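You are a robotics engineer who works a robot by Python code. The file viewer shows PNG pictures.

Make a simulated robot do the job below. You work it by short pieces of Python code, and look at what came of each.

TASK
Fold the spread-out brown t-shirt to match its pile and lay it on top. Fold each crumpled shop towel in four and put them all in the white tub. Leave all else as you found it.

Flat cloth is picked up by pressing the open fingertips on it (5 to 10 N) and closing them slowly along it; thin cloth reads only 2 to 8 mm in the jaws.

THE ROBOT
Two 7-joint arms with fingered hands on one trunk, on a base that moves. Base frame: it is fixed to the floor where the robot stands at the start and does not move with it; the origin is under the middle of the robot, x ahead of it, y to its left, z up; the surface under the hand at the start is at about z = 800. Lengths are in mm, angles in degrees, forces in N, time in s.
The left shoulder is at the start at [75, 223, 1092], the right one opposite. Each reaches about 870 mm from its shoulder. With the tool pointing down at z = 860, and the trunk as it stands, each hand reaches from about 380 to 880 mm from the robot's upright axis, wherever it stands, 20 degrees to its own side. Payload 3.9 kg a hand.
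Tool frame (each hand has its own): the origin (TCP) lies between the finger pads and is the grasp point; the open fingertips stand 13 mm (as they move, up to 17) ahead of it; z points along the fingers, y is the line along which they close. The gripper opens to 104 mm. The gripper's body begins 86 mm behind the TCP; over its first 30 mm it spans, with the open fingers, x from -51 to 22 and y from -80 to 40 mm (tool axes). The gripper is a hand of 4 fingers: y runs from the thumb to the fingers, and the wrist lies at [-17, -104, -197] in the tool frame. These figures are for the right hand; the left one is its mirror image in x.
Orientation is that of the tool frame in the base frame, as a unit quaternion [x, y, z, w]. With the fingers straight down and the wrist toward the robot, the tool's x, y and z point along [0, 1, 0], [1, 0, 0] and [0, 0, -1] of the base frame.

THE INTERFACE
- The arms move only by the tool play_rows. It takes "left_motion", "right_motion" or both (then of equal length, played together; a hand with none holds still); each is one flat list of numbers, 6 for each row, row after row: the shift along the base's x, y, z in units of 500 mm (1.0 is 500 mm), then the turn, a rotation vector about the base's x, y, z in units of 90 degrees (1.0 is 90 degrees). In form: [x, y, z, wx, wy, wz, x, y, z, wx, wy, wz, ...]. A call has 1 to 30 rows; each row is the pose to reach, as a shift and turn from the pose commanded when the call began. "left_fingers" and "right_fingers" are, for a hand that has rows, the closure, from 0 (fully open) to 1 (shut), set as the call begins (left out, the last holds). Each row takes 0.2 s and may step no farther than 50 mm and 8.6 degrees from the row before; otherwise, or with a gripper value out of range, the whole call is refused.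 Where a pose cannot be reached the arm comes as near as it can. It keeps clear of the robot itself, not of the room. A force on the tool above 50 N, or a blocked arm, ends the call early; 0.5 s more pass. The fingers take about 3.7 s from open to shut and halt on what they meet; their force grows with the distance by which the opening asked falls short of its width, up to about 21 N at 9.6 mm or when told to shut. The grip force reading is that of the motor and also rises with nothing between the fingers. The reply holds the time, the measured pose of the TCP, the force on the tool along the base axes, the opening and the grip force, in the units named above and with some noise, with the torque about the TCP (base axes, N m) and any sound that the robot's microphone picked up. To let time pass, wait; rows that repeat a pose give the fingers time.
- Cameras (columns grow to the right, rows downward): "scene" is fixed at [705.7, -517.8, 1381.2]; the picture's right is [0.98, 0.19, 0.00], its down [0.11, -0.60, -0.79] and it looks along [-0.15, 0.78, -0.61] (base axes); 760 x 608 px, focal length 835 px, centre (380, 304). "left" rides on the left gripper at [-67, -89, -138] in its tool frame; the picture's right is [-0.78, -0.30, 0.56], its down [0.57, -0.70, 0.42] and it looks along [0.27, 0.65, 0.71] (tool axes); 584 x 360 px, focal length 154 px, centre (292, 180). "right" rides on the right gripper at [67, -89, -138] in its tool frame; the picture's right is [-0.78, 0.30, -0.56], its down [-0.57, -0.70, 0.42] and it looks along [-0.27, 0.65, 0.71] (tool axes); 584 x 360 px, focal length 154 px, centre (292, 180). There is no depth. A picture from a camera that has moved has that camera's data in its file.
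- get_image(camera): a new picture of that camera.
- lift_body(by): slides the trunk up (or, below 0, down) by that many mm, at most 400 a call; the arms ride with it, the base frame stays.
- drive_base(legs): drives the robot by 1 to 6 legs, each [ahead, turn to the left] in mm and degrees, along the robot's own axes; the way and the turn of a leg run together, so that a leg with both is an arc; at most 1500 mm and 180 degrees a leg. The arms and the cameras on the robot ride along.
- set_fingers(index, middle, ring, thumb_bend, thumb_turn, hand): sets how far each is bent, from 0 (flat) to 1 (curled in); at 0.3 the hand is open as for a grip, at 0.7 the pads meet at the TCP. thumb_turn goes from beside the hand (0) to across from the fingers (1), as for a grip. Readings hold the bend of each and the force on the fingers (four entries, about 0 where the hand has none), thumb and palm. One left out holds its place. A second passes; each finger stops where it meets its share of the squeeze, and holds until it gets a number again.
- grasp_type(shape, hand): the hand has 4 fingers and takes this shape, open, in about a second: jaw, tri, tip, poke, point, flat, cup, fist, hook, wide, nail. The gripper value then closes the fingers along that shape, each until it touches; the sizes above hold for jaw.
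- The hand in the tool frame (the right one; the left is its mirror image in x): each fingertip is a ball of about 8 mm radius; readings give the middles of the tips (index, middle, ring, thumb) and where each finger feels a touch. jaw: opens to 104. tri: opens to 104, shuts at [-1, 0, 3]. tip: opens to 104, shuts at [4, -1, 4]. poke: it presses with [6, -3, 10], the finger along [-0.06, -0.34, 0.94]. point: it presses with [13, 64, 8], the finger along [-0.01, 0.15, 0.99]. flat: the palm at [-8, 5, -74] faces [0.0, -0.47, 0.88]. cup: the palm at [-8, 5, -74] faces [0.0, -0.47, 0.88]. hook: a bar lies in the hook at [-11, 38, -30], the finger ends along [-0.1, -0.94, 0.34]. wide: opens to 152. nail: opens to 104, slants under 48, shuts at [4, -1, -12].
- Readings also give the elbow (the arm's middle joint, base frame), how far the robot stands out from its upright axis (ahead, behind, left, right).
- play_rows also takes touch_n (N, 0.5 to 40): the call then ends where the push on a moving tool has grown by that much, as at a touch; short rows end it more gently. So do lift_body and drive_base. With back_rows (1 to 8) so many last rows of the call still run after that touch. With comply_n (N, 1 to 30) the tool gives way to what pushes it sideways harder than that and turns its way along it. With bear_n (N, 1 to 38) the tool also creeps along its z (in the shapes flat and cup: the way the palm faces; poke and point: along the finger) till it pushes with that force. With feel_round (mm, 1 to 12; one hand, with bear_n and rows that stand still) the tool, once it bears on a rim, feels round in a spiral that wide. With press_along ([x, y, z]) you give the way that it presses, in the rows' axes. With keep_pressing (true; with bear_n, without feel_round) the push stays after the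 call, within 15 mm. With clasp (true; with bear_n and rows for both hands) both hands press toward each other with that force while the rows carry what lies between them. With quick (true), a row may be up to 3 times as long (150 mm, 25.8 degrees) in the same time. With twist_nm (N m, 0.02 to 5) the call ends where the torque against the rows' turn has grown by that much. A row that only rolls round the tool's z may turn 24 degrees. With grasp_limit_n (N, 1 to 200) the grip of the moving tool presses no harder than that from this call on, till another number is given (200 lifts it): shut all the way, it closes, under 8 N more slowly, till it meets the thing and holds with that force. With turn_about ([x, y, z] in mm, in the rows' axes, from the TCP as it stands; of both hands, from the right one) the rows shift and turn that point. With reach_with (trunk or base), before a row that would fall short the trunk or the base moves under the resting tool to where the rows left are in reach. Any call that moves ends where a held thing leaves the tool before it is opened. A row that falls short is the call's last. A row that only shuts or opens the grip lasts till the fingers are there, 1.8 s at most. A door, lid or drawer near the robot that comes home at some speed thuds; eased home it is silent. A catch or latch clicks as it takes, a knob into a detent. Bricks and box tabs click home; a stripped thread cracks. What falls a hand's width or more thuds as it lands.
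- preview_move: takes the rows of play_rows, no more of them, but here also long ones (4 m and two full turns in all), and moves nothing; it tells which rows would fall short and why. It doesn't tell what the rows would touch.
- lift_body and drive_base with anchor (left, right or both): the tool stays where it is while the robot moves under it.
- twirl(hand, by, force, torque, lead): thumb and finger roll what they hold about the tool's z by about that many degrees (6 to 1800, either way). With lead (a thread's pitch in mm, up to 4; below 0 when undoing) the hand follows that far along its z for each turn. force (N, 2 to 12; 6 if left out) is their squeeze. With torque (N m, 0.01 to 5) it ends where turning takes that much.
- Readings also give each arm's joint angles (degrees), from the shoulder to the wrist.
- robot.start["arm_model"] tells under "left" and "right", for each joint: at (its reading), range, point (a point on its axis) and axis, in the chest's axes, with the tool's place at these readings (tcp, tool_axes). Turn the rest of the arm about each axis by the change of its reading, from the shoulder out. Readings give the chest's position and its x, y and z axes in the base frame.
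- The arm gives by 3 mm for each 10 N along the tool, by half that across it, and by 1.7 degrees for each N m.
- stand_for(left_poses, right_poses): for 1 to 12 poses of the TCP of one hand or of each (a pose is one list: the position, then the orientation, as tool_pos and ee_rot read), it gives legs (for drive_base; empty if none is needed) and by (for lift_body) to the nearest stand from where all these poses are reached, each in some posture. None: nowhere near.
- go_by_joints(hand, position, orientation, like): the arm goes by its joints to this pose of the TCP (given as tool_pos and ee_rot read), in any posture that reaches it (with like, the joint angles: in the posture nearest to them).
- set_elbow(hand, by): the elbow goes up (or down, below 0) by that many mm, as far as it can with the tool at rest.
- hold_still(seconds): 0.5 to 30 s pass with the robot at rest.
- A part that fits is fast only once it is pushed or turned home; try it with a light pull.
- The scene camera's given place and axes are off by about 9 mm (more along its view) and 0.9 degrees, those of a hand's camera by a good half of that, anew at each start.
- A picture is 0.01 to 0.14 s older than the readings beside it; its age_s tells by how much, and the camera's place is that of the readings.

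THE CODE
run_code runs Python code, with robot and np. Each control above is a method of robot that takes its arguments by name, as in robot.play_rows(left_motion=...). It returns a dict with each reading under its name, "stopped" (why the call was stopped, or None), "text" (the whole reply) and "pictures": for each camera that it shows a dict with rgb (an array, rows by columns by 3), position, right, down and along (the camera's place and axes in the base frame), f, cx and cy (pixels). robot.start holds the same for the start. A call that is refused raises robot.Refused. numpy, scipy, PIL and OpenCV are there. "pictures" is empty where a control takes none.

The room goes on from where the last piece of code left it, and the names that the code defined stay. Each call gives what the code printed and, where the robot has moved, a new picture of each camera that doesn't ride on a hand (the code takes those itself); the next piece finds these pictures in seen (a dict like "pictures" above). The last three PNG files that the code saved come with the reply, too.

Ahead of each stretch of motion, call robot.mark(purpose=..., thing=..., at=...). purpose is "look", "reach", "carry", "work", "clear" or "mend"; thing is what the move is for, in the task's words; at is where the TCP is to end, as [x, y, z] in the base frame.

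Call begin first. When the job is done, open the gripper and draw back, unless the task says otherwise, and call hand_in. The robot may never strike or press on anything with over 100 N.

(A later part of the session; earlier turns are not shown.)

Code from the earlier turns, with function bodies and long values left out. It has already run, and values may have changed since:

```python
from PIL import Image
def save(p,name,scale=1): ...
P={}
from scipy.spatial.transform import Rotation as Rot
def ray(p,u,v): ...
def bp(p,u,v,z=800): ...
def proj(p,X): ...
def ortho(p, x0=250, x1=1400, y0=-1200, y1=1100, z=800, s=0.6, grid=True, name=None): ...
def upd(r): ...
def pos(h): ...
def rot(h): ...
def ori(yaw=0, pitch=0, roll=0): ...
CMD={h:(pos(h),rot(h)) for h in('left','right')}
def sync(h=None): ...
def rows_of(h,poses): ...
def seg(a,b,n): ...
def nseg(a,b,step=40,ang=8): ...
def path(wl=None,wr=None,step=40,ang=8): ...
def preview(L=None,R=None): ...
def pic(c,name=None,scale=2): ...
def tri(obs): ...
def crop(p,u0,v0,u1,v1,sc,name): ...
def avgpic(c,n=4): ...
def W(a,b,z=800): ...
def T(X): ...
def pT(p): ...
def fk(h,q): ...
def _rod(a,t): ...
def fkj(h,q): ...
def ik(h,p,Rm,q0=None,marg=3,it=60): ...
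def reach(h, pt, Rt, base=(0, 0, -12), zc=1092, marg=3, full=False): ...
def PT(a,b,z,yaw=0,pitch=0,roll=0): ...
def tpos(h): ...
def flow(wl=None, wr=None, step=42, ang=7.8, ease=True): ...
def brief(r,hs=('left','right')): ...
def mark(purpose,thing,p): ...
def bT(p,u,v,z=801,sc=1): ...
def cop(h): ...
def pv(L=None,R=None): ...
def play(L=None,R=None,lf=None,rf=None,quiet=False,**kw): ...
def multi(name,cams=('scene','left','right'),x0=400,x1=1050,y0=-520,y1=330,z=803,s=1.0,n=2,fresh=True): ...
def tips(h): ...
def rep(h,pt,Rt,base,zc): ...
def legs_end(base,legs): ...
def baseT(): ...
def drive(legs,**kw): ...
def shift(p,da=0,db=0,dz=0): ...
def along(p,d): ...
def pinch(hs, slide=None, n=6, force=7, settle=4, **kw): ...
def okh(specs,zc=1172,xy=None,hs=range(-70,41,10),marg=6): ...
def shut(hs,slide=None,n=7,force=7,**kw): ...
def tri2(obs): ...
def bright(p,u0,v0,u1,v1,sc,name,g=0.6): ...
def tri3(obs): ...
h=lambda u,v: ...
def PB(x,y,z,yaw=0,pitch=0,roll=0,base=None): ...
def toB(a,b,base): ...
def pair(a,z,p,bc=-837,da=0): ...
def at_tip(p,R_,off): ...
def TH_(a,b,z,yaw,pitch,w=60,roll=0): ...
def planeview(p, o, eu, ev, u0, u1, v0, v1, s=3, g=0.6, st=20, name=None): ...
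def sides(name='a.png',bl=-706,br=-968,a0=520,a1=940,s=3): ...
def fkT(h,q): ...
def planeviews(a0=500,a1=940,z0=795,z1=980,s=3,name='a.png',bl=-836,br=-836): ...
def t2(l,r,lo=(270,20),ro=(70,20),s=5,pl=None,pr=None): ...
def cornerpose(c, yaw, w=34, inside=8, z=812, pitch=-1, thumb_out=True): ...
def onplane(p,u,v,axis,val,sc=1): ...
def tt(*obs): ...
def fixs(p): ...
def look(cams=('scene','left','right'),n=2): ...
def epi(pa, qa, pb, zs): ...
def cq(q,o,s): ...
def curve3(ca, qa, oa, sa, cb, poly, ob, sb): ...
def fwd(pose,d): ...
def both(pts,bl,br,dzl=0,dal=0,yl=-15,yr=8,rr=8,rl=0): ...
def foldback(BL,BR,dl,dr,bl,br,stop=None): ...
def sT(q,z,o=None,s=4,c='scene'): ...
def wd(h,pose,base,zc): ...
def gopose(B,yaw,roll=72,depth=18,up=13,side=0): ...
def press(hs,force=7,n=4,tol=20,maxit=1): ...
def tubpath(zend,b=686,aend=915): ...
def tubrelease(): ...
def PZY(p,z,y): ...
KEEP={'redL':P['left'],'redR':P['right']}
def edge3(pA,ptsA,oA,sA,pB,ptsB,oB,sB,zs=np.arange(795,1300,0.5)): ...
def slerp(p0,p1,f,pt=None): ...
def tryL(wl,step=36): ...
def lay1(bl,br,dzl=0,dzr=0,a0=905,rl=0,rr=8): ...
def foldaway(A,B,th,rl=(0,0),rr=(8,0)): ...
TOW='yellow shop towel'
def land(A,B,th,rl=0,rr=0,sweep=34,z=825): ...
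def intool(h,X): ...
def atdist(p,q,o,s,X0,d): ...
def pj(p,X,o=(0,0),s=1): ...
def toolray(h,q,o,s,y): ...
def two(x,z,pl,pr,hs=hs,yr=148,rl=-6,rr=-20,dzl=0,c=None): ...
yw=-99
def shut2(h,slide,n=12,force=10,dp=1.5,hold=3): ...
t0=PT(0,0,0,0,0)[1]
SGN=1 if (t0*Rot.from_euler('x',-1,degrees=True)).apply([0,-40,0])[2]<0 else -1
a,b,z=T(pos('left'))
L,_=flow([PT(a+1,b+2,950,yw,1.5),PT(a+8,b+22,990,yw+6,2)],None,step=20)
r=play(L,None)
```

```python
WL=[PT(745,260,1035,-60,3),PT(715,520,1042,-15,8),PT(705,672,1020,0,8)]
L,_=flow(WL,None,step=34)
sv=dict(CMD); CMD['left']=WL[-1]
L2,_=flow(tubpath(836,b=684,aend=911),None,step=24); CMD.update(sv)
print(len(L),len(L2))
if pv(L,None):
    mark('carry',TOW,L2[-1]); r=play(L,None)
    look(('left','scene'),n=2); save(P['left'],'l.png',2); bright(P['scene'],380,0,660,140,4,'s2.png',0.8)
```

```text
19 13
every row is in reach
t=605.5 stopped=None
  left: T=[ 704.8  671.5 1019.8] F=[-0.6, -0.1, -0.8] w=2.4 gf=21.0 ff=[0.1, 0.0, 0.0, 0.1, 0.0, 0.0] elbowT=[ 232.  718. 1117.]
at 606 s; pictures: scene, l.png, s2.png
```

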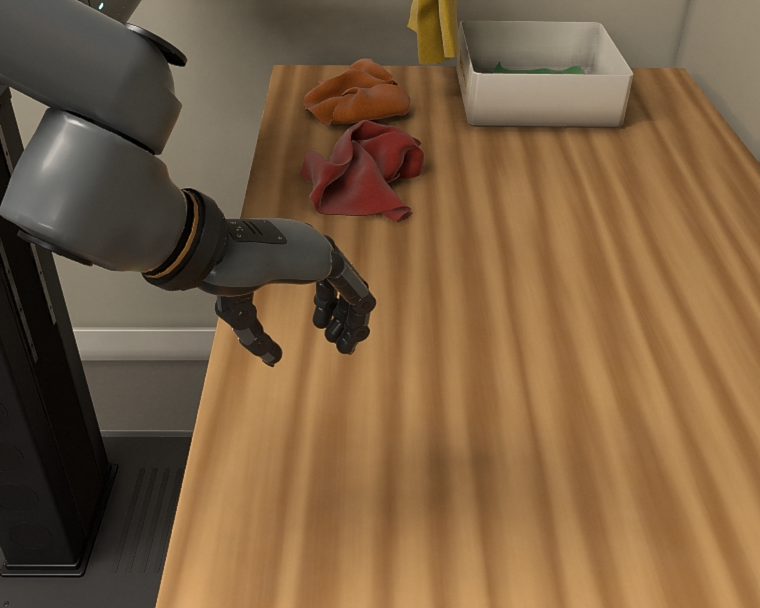

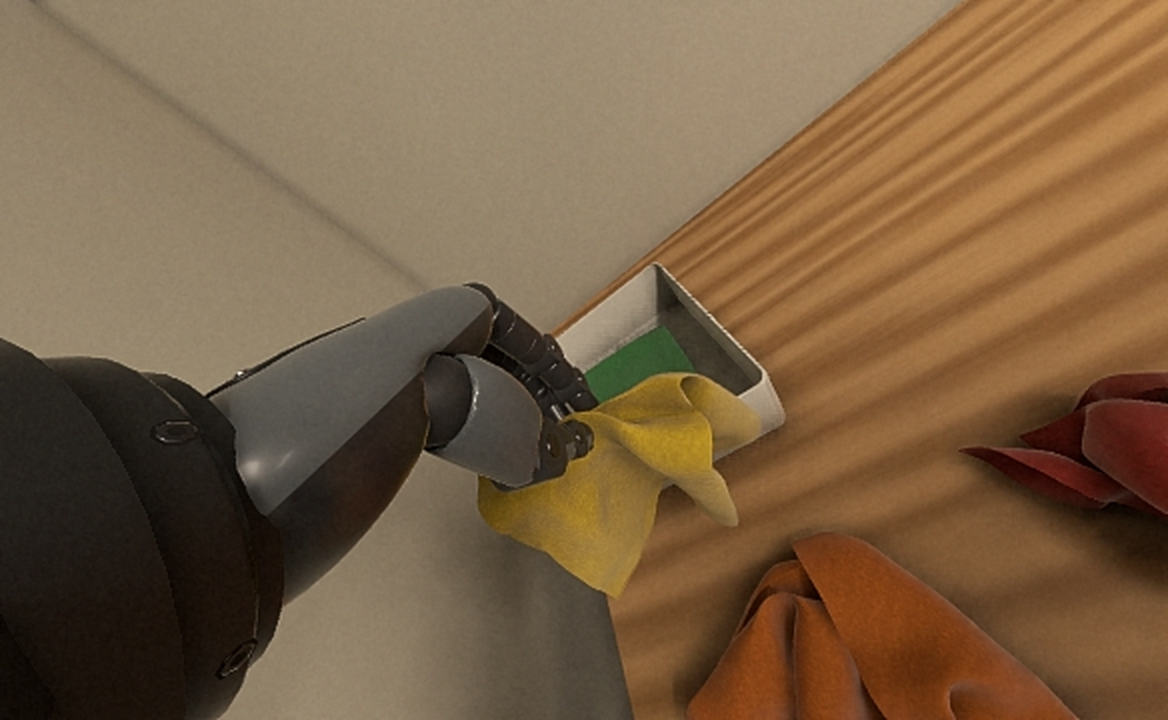

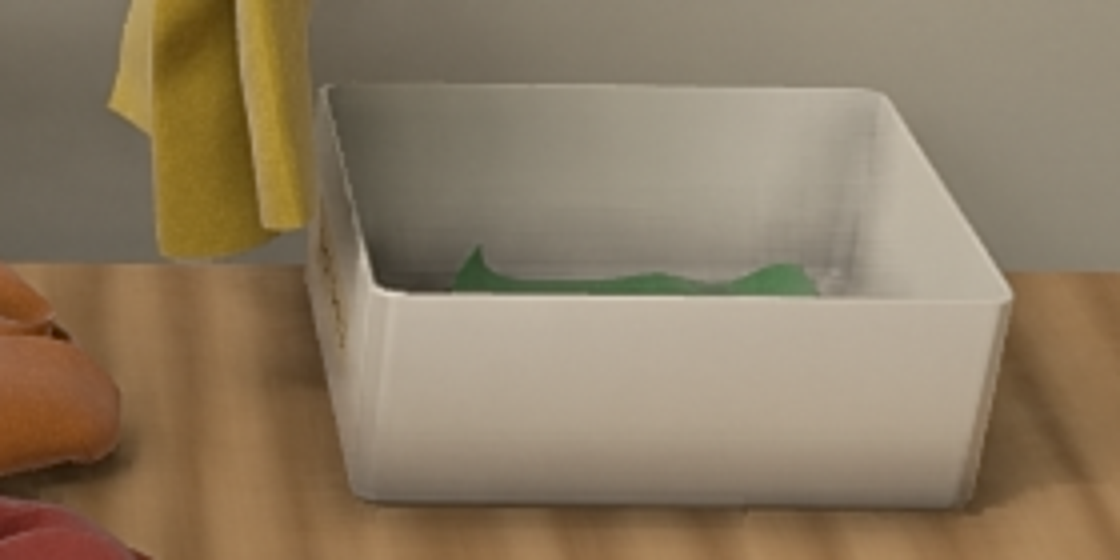

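```python
KEEP['tubfront']=P['left']
L2,_=flow(tubpath(836,b=684,aend=911),None,step=24)
if pv(L2,None):
    r=play(L2,None)
    look(('left','scene'),n=2); save(P['left'],'l.png',2); bright(P['scene'],420,0,660,140,5,'s2.png',0.8)
```

```text
every row is in reach
t=609.8 stopped=None
  left: T=[910.7 683.3 845.3] F=[-0.4, 0.0, -0.8] w=2.3 gf=21.3 ff=[0.1, 0.1, 0.0, 0.1, 0.0, 0.0] elbowT=[ 454.  627. 1079.]
at 610 s; pictures: scene, l.png, s2.png
```

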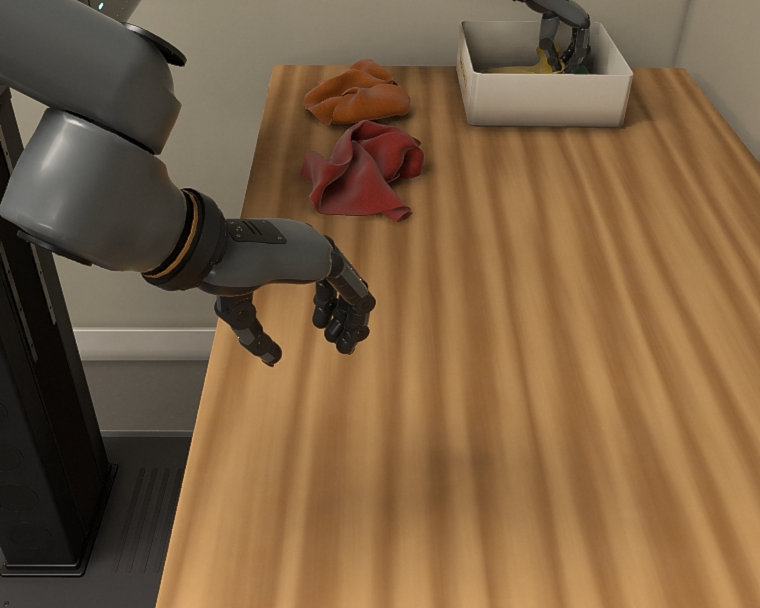

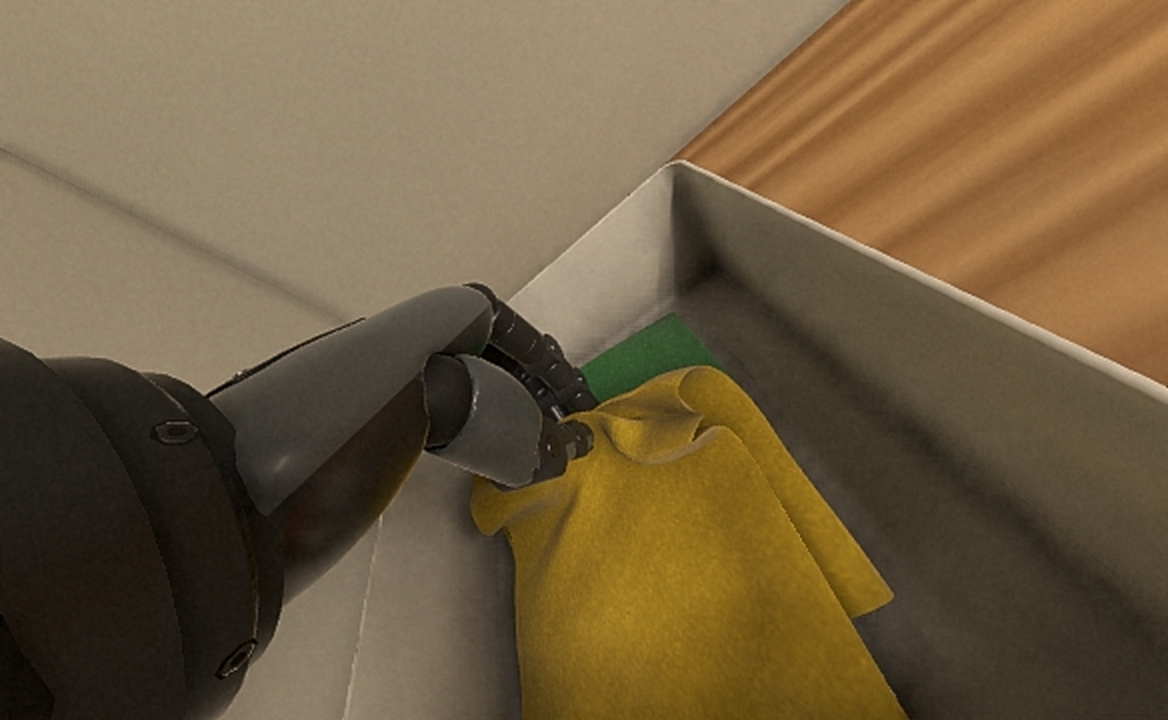

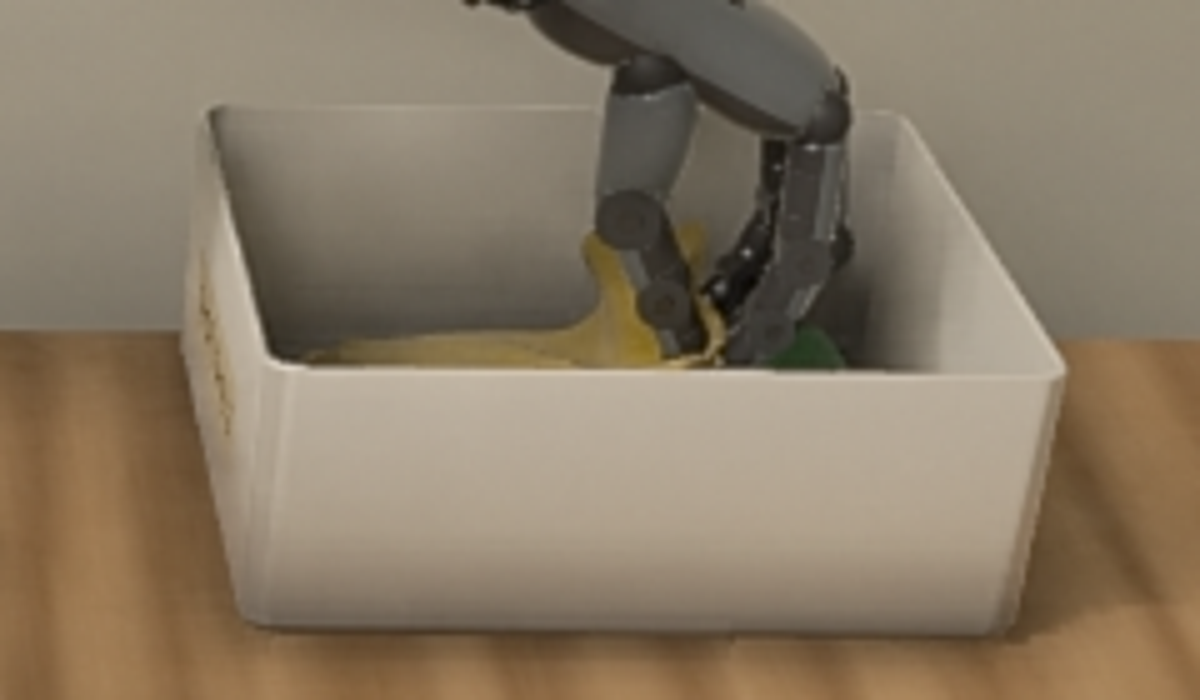

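```python
look(('left','scene'),n=4)
print('bottom corner',bT(P['left'],893,597,812,2),bT(P['left'],853,617,812,2))
print('top right edge',bT(P['left'],745,440,822,2),bT(P['left'],905,718,818,2),'top left edge',bT(P['left'],515,560,822,2),bT(P['left'],522,718,820,2))
print('green corner',bT(P['left'],675,313,812,2))
for z in (812,820,828): print(sT((300,356),z,(420,0),5),sT((550,332),z,(420,0),5))
bright(P['left'],225,160,465,360,5,'l.png',0.6); bright(P['scene'],460,20,620,90,8,'s2.png',0.6)
```

```text
bottom corner [802.8 608.9 812. ] [801.5 623.4 812. ]
top right edge [866.5 617.5 822. ] [779.8 627.3 818. ] top left edge [870.2 766.1 822. ] [806.8 773.3 820. ]
green corner [966.8 605.  812. ]
[774. 739. 812.] [865. 759. 812.]
[772. 720. 820.] [861. 739. 820.]
[769. 700. 828.] [857. 719. 828.]
at 610 s; pictures: l.png, s2.png
```

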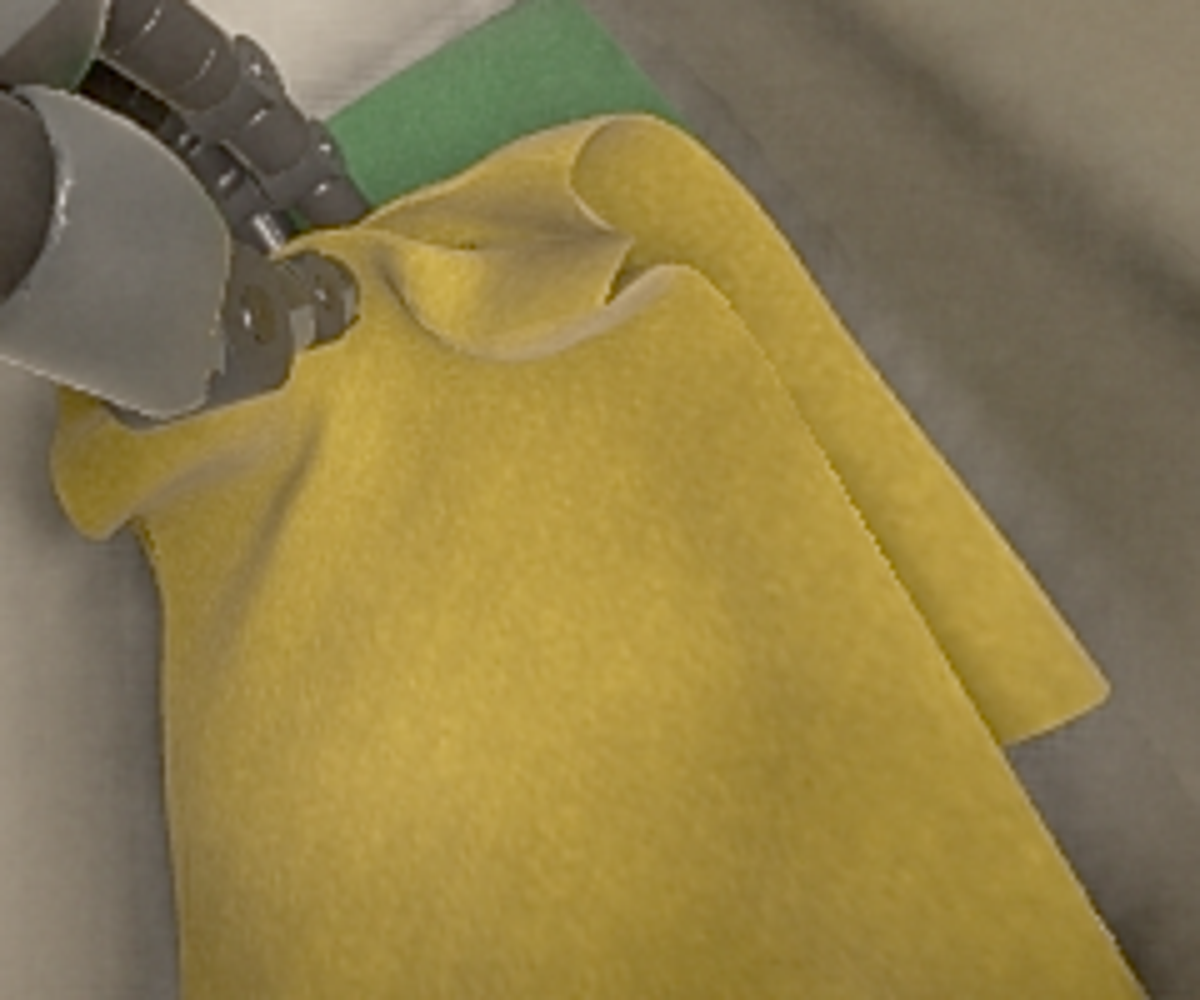

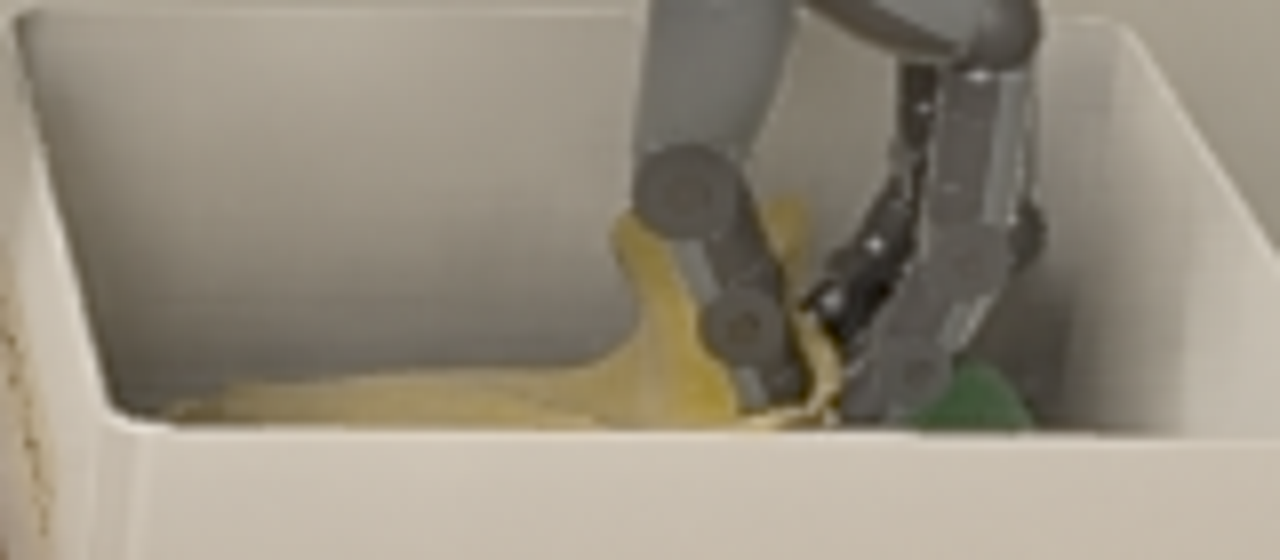

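```python
def tubrelease(sw=15,dz=5):
    p0=CMD['left']; a,b,z=T(p0[0])
    L=[PT(a,b,z-dz*0.7,0,3),PT(a,b,z-dz,0,3),PT(a+1,b,z-dz,0,3)]+[PT(a+sw*0.35,b,z-dz+1,0,3),PT(a+sw*0.7,b,z,0,3),PT(a+sw,b,z+10,0,3),PT(a+sw+5,b,z+28,0,4),PT(a+sw+5,b,z+52,0,4)]
    L2=[PT(a+3,b,z+80,0,2),PT(a-25,b,z+100,0,-3),PT(a-45,b,z+108,0,-8)]
    mark('clear',TOW,L2[-1])
    if pv(L+L2,None): return play(L+L2,None,lf=0.78)
r=tubrelease()
look(('left','scene'),n=3); bright(P['left'],240,110,520,360,4.5,'l.png',0.6); bright(P['scene'],440,0,660,140,5,'s2.png',0.7)
```

```text
every row is in reach
t=612.5 stopped=None
  left: T=[865.2 683.9 953.7] F=[-0.3, -0.1, -0.3] w=23.8 gf=0.1 ff=[0.0, 0.0, 0.0, 0.0, 0.0, 0.1] elbowT=[ 439.  667. 1119.]
at 612 s; pictures: scene, l.png, s2.png
```

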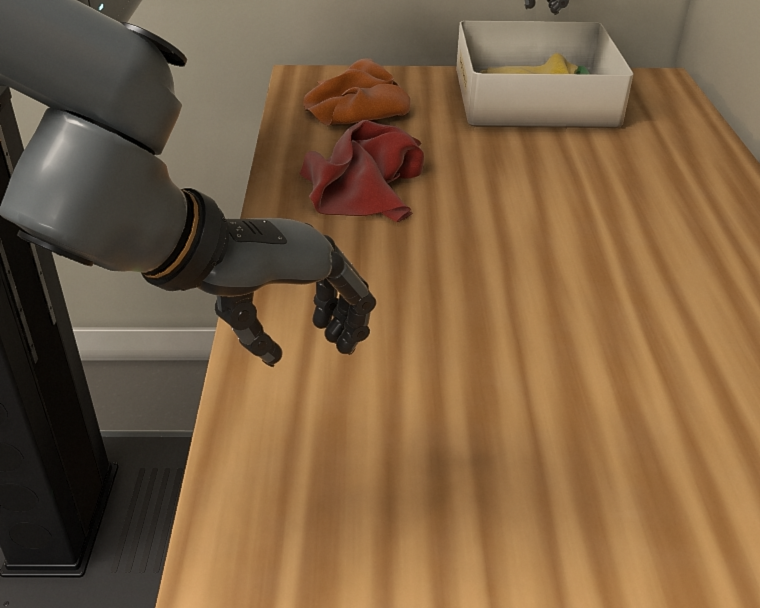

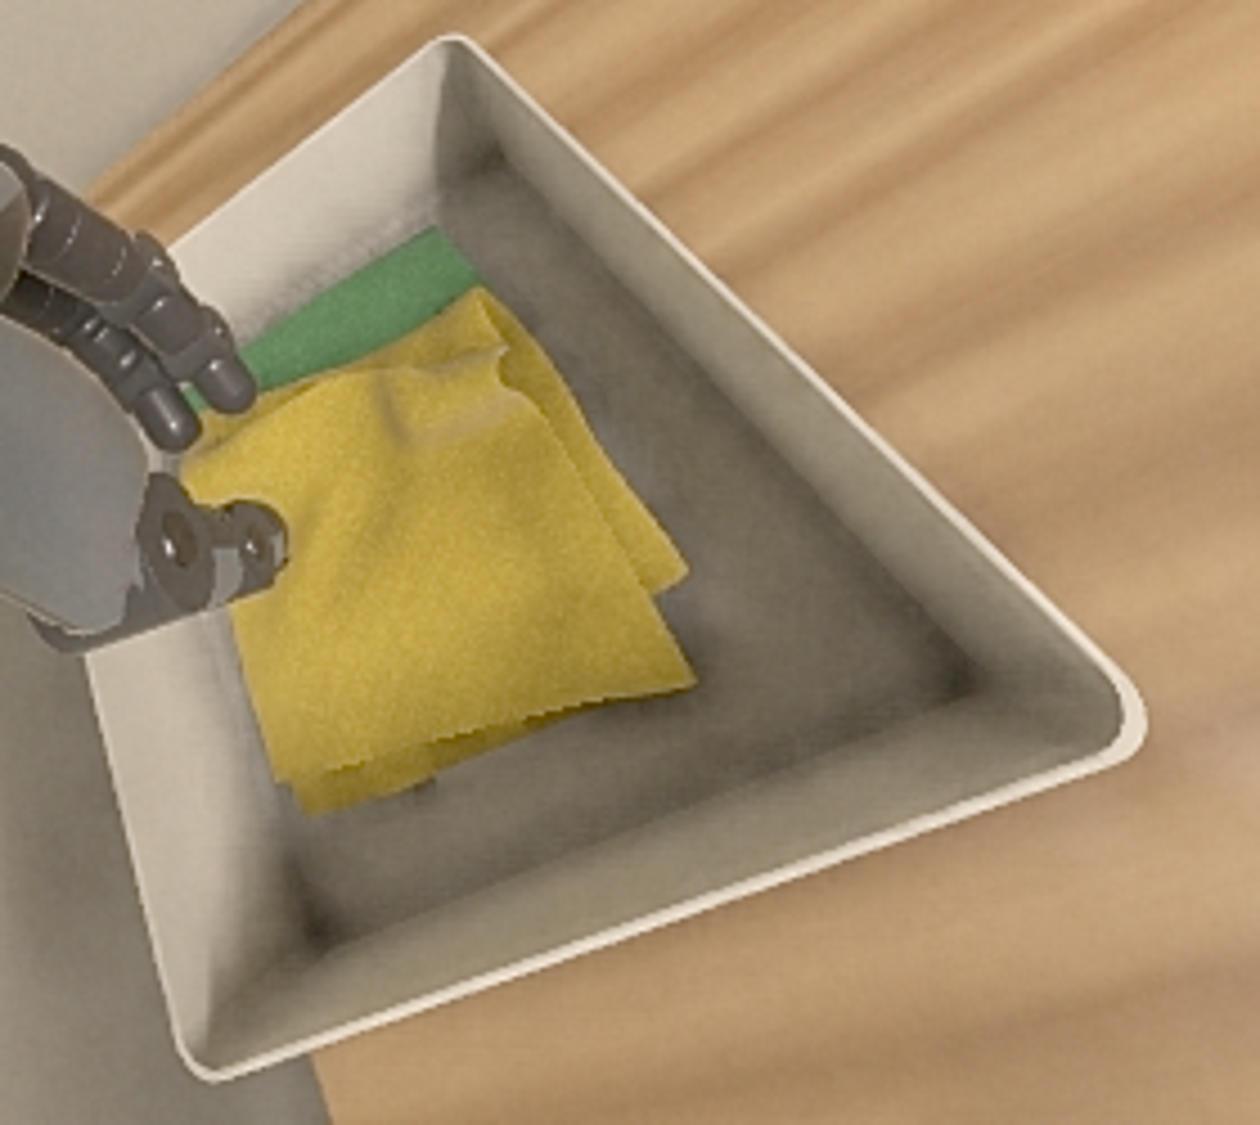

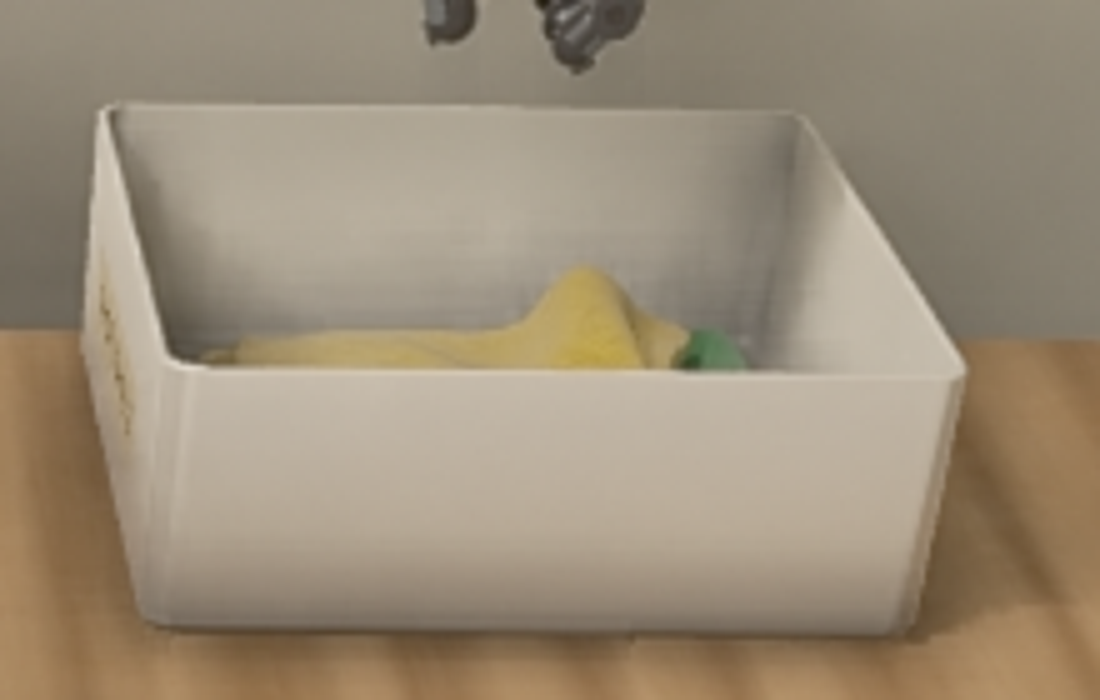

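```python
Image.fromarray(ortho(pT(P['left']),x0=720,x1=1010,y0=540,y1=810,z=820,s=3.5)).save('o.png')
o=(240,110)
for nm,q,z in (('bottom R',(688,572),812),('top R',(695,685),815),('top L outer',(277,780),818),('top L inner',(305,815),814),('closed',(480,288),822),('ridge R',(505,347),835),('ridge mid',(370,368),845),('ridge L',(185,470),850),('green',(437,228),812)):
    print(nm,sT(q,z,o,4.5,'left'))
print(tt(('scene',(585,267),(440,0),5),('left',(185,465),o,4.5)))
```

```text
bottom R [803. 609. 812.]
top R [775. 629. 815.]
top L outer [801. 780. 818.]
top L inner [787. 776. 814.]
closed [927. 607. 822.]
ridge R [894. 614. 835.]
ridge mid [914. 661. 845.]
ridge L [920. 754. 850.]
green [969. 606. 812.]
(array([917., 757., 840.]), [[4.8, -2.1], [2.2, 3.8]])
at 612 s; pictures: o.png
```

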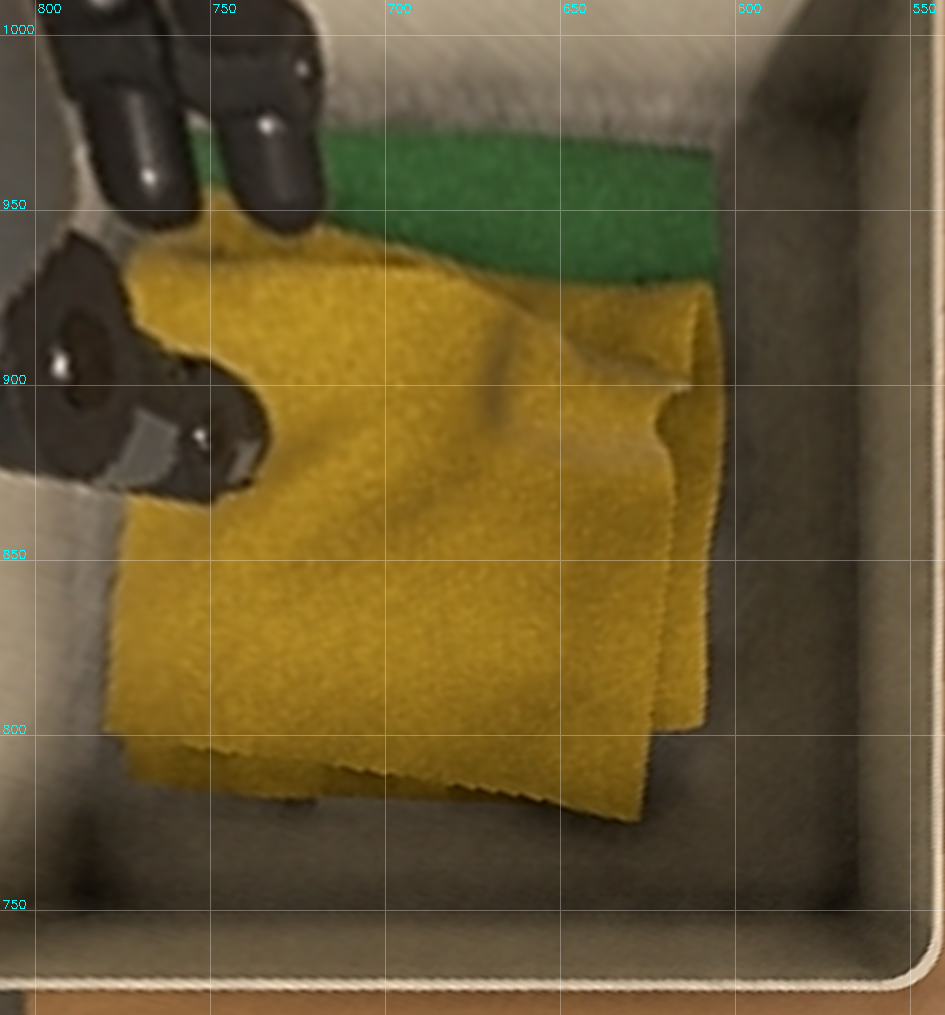

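```python
bright(KEEP['tubfront'],465,170,584,270,9,'a.png',0.5)
bright(KEEP['redL'],370,150,584,305,5.5,'b.png',0.5)
bright(KEEP['redR'],120,0,380,185,4.5,'c.png',0.5)
print(np.round(T(KEEP['tubfront']['position'])),np.round(T(KEEP['redL']['position'])),np.round(T(KEEP['redR']['position'])))
```

```text
[ 596.  605. 1144.] [ 580.  513. 1129.] [565. 240. 949.]
at 612 s; pictures: a.png, b.png, c.png
```

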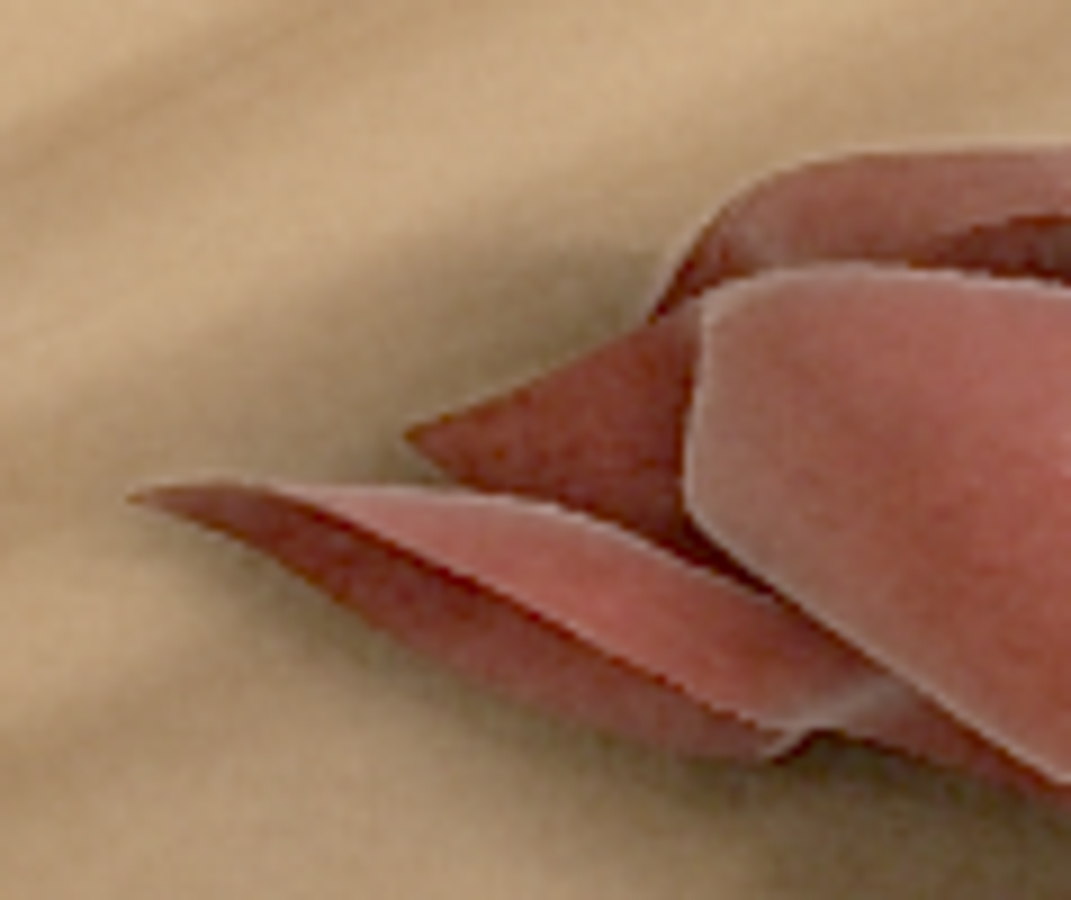

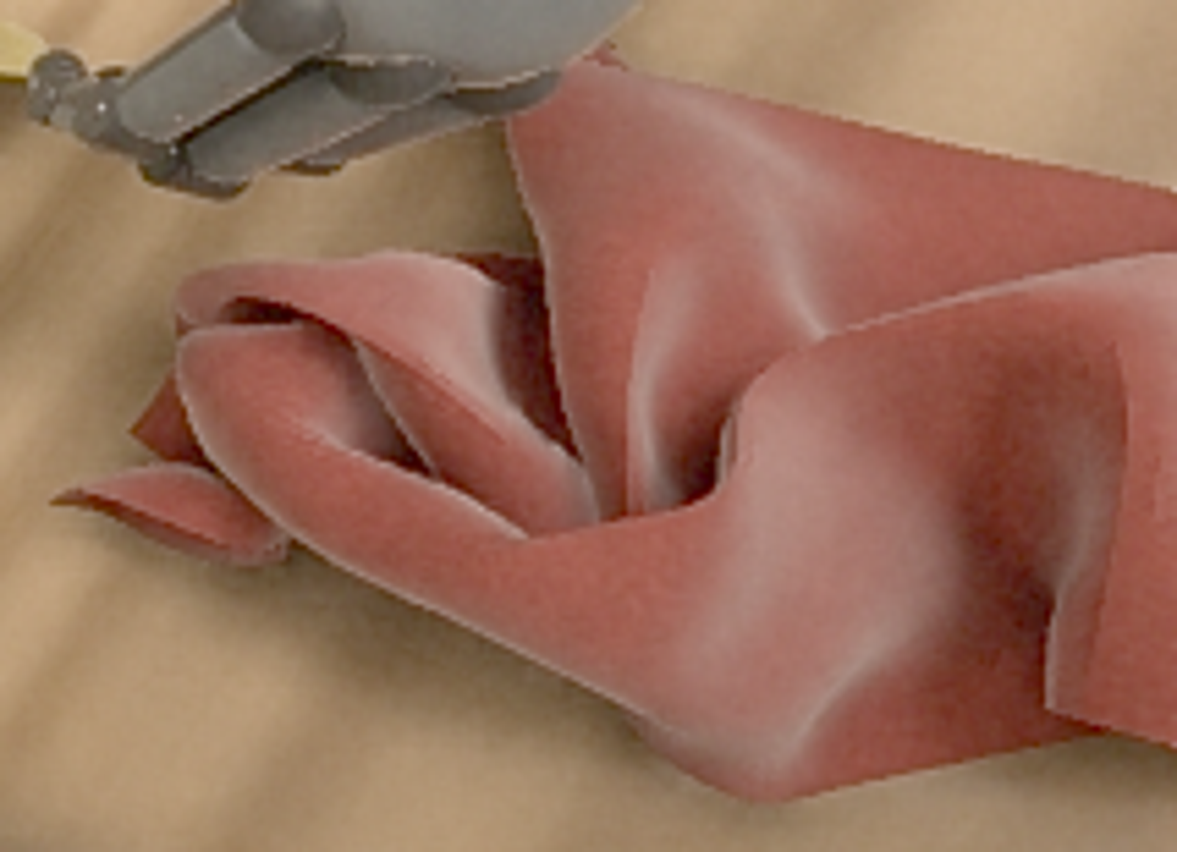

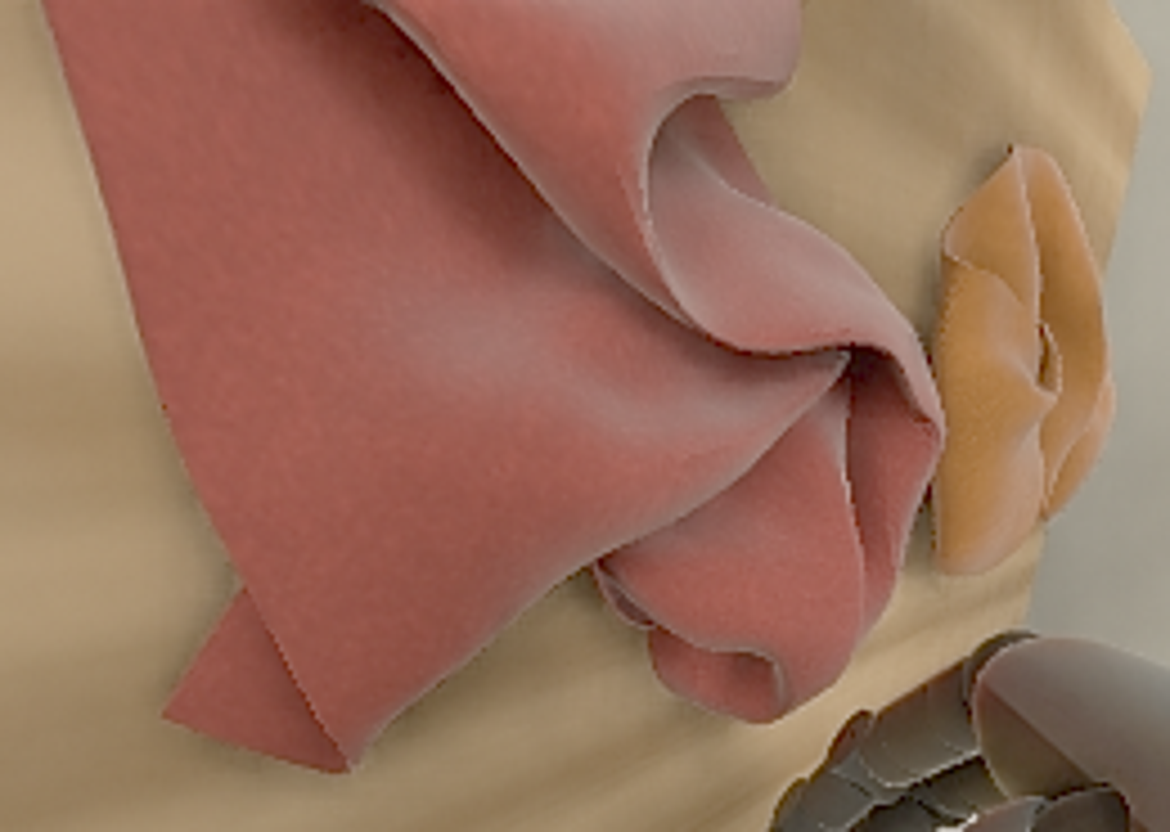

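```python
A_,B_,C_=KEEP['tubfront'],KEEP['redL'],KEEP['redR']; oa,ob,oc=(465,170),(370,150),(120,0)
look(('scene','right'),n=4); oS=(292,110)
print('tip1',tt((A_,(128,497),oa,9),(B_,(50,502),ob,5.5)))
print('tip2',tt((A_,(403,435),oa,9),(B_,(130,430),ob,5.5)),tt((A_,(403,435),oa,9),(B_,(130,430),ob,5.5),('scene',(1030,268),oS,8)))
print('leaf end',tt((A_,(775,755),oa,9),(B_,(275,560),ob,5.5)))
print('Z outer',tt((C_,(165,715),oc,4.5),('scene',(845,890),oS,8)),'Z top',tt((C_,(350,770),oc,4.5),('scene',(945,795),oS,8)), sT((962,825),801,oS,8))
print('near tip',sT((65,510),801,oS,8))
bright(P['scene'],292,110,436,230,8,'s2.png',0.6); bright(P['right'],75,0,200,100,9,'r.png',0.55)
```

```text
tip1 (array([664., 488., 807.]), [[0.2, 0.2], [-0.2, -0.2]])
tip2 (array([659., 453., 799.]), [[0.0, 0.0], [-0.0, -0.0]]) (array([655., 459., 816.]), [[2.2, -0.7], [-1.2, 0.8], [-0.4, 0.4]])
leaf end (array([611., 468., 813.]), [[-0.0, -0.0], [0.0, 0.0]])
Z outer (array([617., 270., 803.]), [[-0.9, -1.0], [0.6, -0.3]]) Z top (array([635., 292., 807.]), [[-1.6, -1.6], [1.1, -0.9]]) [636. 291. 801.]
near tip [482. 401. 801.]
at 612 s; pictures: s2.png, r.png
```

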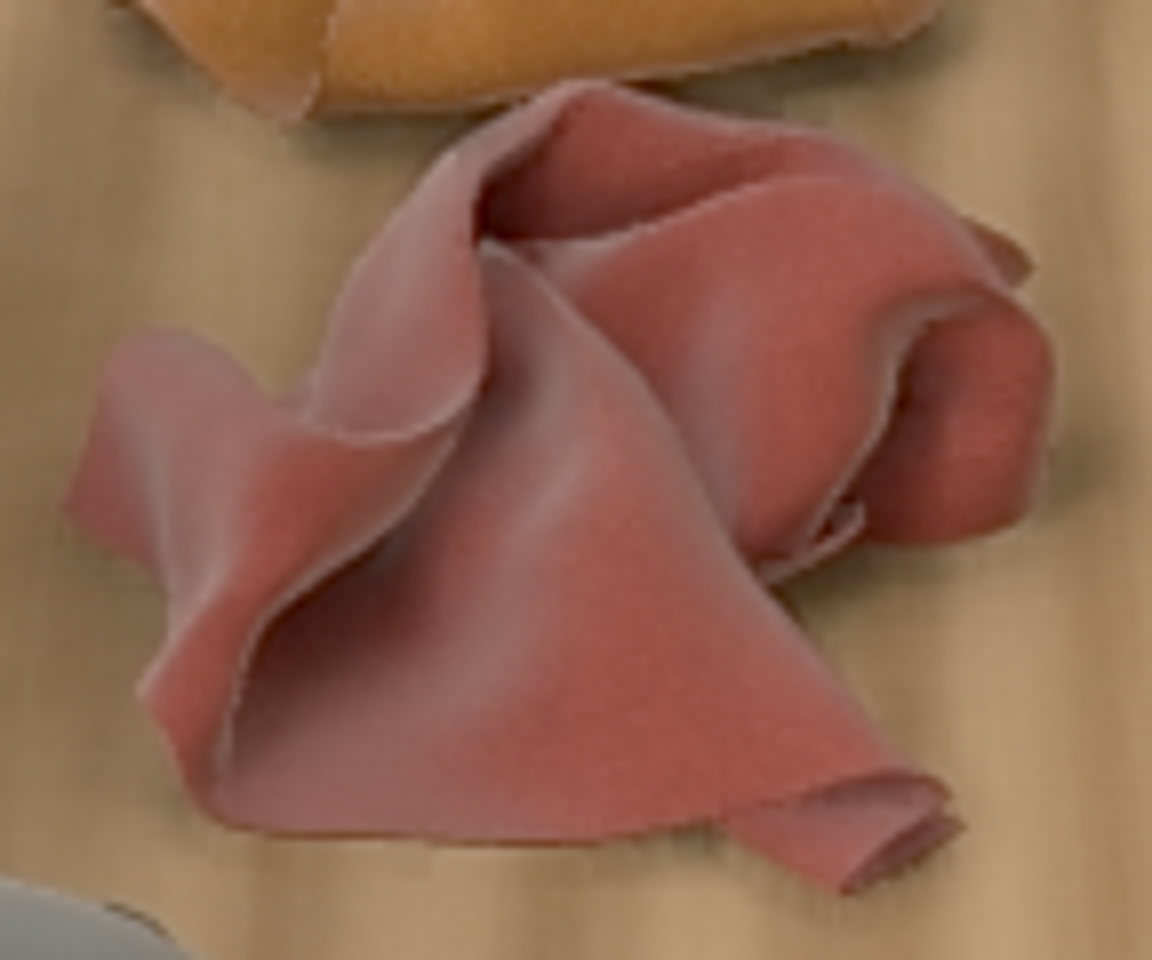

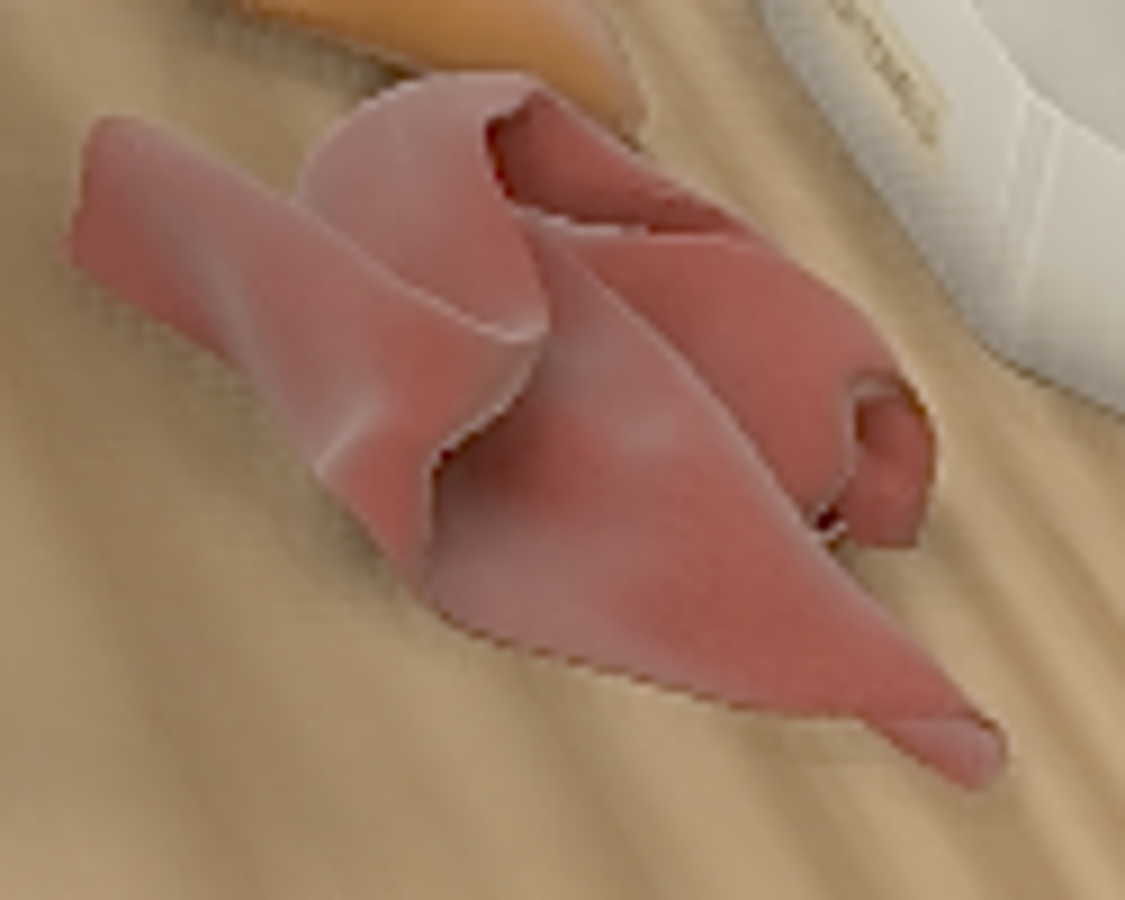

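```python
print(tt(('scene',(65,510),oS,8),('right',(68,258),(75,0),9)), tt(('scene',(135,690),oS,8),('right',(318,470),(75,0),9)), tt(('scene',(125,345),oS,8),('right',(97,122),(75,0),9)))
edge3(P['scene'],[(110,537),(155,565)],oS,8,P['right'],[(68,258),(150,315),(230,362)],(75,0),9)
for yw,pt in ((-25,0),(-35,-8),(-45,-10)):
    g=cornerpose((482,401),yw,w=34,inside=9,z=813,pitch=pt); pre=shift(g,0,0,85)
    L,_=flow([PT(720,590,965,-12,-6),slerp(CMD['left'],pre,0.85,(570,450,945)),pre],None); print(yw,len(L),end=' '); pv(L+[g],None)
```

```text
(array([482., 401., 800.]), [[0.0, 0.4], [-0.2, -0.5]]) (array([499., 314., 816.]), [[-0.1, -0.3], [0.0, 0.2]]) (array([493., 420., 823.]), [[0.1, 0.5], [-0.3, -0.5]])
(110, 537) [489. 403. 794.] 0.0
(155, 565) [498. 393. 794.] 0.0
-25 13 left hand would fall short: row 11, 12, 13, 14 (row 11: joint 2, 4 at its end (1 is at the shoulder); short by 16.0 mm and 1.0 degrees; another posture of the arm reaches the last pose; with reach_with the robot looks for a place from which the rows are in reach)
-35 13 left hand would fall short: row 12, 13, 14 (row 12: joint 2, 4 at its end (1 is at the shoulder); short by 30.0 mm and 1.0 degrees; another posture of the arm reaches the last pose; with reach_with the robot looks for a place from which the rows are in reach)
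-45 13 left hand would fall short: row 13, 14 (row 13: joint 2, 4 at its end (1 is at the shoulder); short by 11.0 mm and 1.0 degrees; another posture of the arm reaches the last pose; with reach_with the robot looks for a place from which the rows are in reach)
at 612 s; pictures: scene
```

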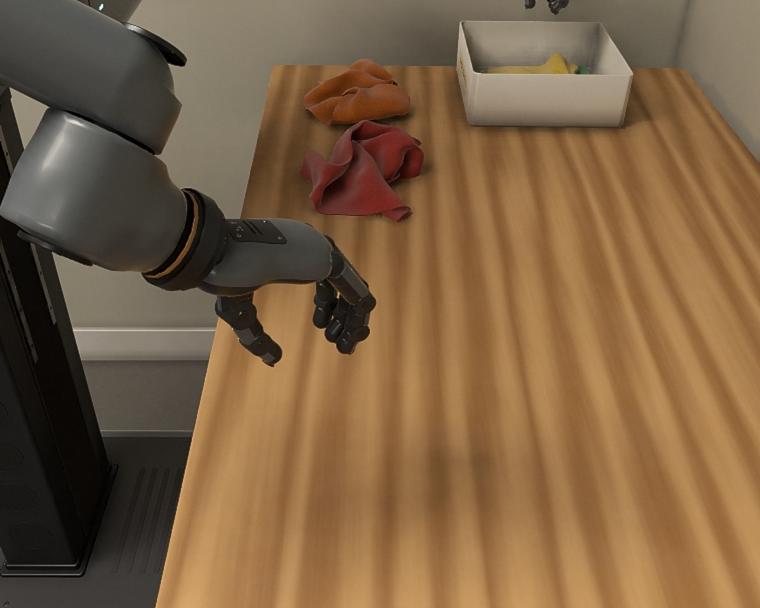

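```python
for yw in (-25,-40):
  g=cornerpose((482,401),yw,w=34,inside=9,z=813,pitch=0)
  for name,wl in (('low',[PT(720,600,945,-15,-8),PT(570,520,900,-30,-8),shift(g,0,25,50)]),
                ('yawed',[PT(740,590,960,-45,-8),PT(600,480,925,-70,-8),PT(525,400,875,yw-15,-5)]),
                ('rolled',[PT(740,590,960,-30,-15,-10),PT(600,480,925,-45,-20,-20),PT(520,400,870,yw-5,-10,-10)])):
    L,_=flow(wl+[g],None); print(yw,name,len(L),end=' '); pv(L,None)
```

```text
-25 low 14 left hand would fall short: row 13, 14 (row 13: joint 1, 2 at its end (1 is at the shoulder); short by 26.0 mm and 0.0 degrees; another posture of the arm reaches the last pose; with reach_with the robot looks for a place from which the rows are in reach)
-25 yawed 17 left hand would fall short: row 14, 15, 16, 17 (row 14: the arm would meet the robot's body; short by 30.0 mm and 8.0 degrees; another posture of the arm reaches the last pose; with reach_with the robot looks for a place from which the rows are in reach)
-25 rolled 15 left hand would fall short: row 13, 14, 15 (row 13: the arm would meet the robot's body; short by 8.0 mm and 2.0 degrees; another posture of the arm reaches the last pose; with reach_with the robot looks for a place from which the rows are in reach)
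-40 low 14 left hand would fall short: row 13, 14 (row 13: joint 1, 2 at its end (1 is at the shoulder); short by 20.0 mm and 0.0 degrees; another posture of the arm reaches the last pose; with reach_with the robot looks for a place from which the rows are in reach)
-40 yawed 17 left hand would fall short: row 14, 15, 16, 17 (row 14: the arm would meet the robot's body; short by 5.0 mm and 1.0 degrees; another posture of the arm reaches the last pose; with reach_with the robot looks for a place from which the rows are in reach)
-40 rolled 15 every row is in reach
at 612 s; pictures: scene
```

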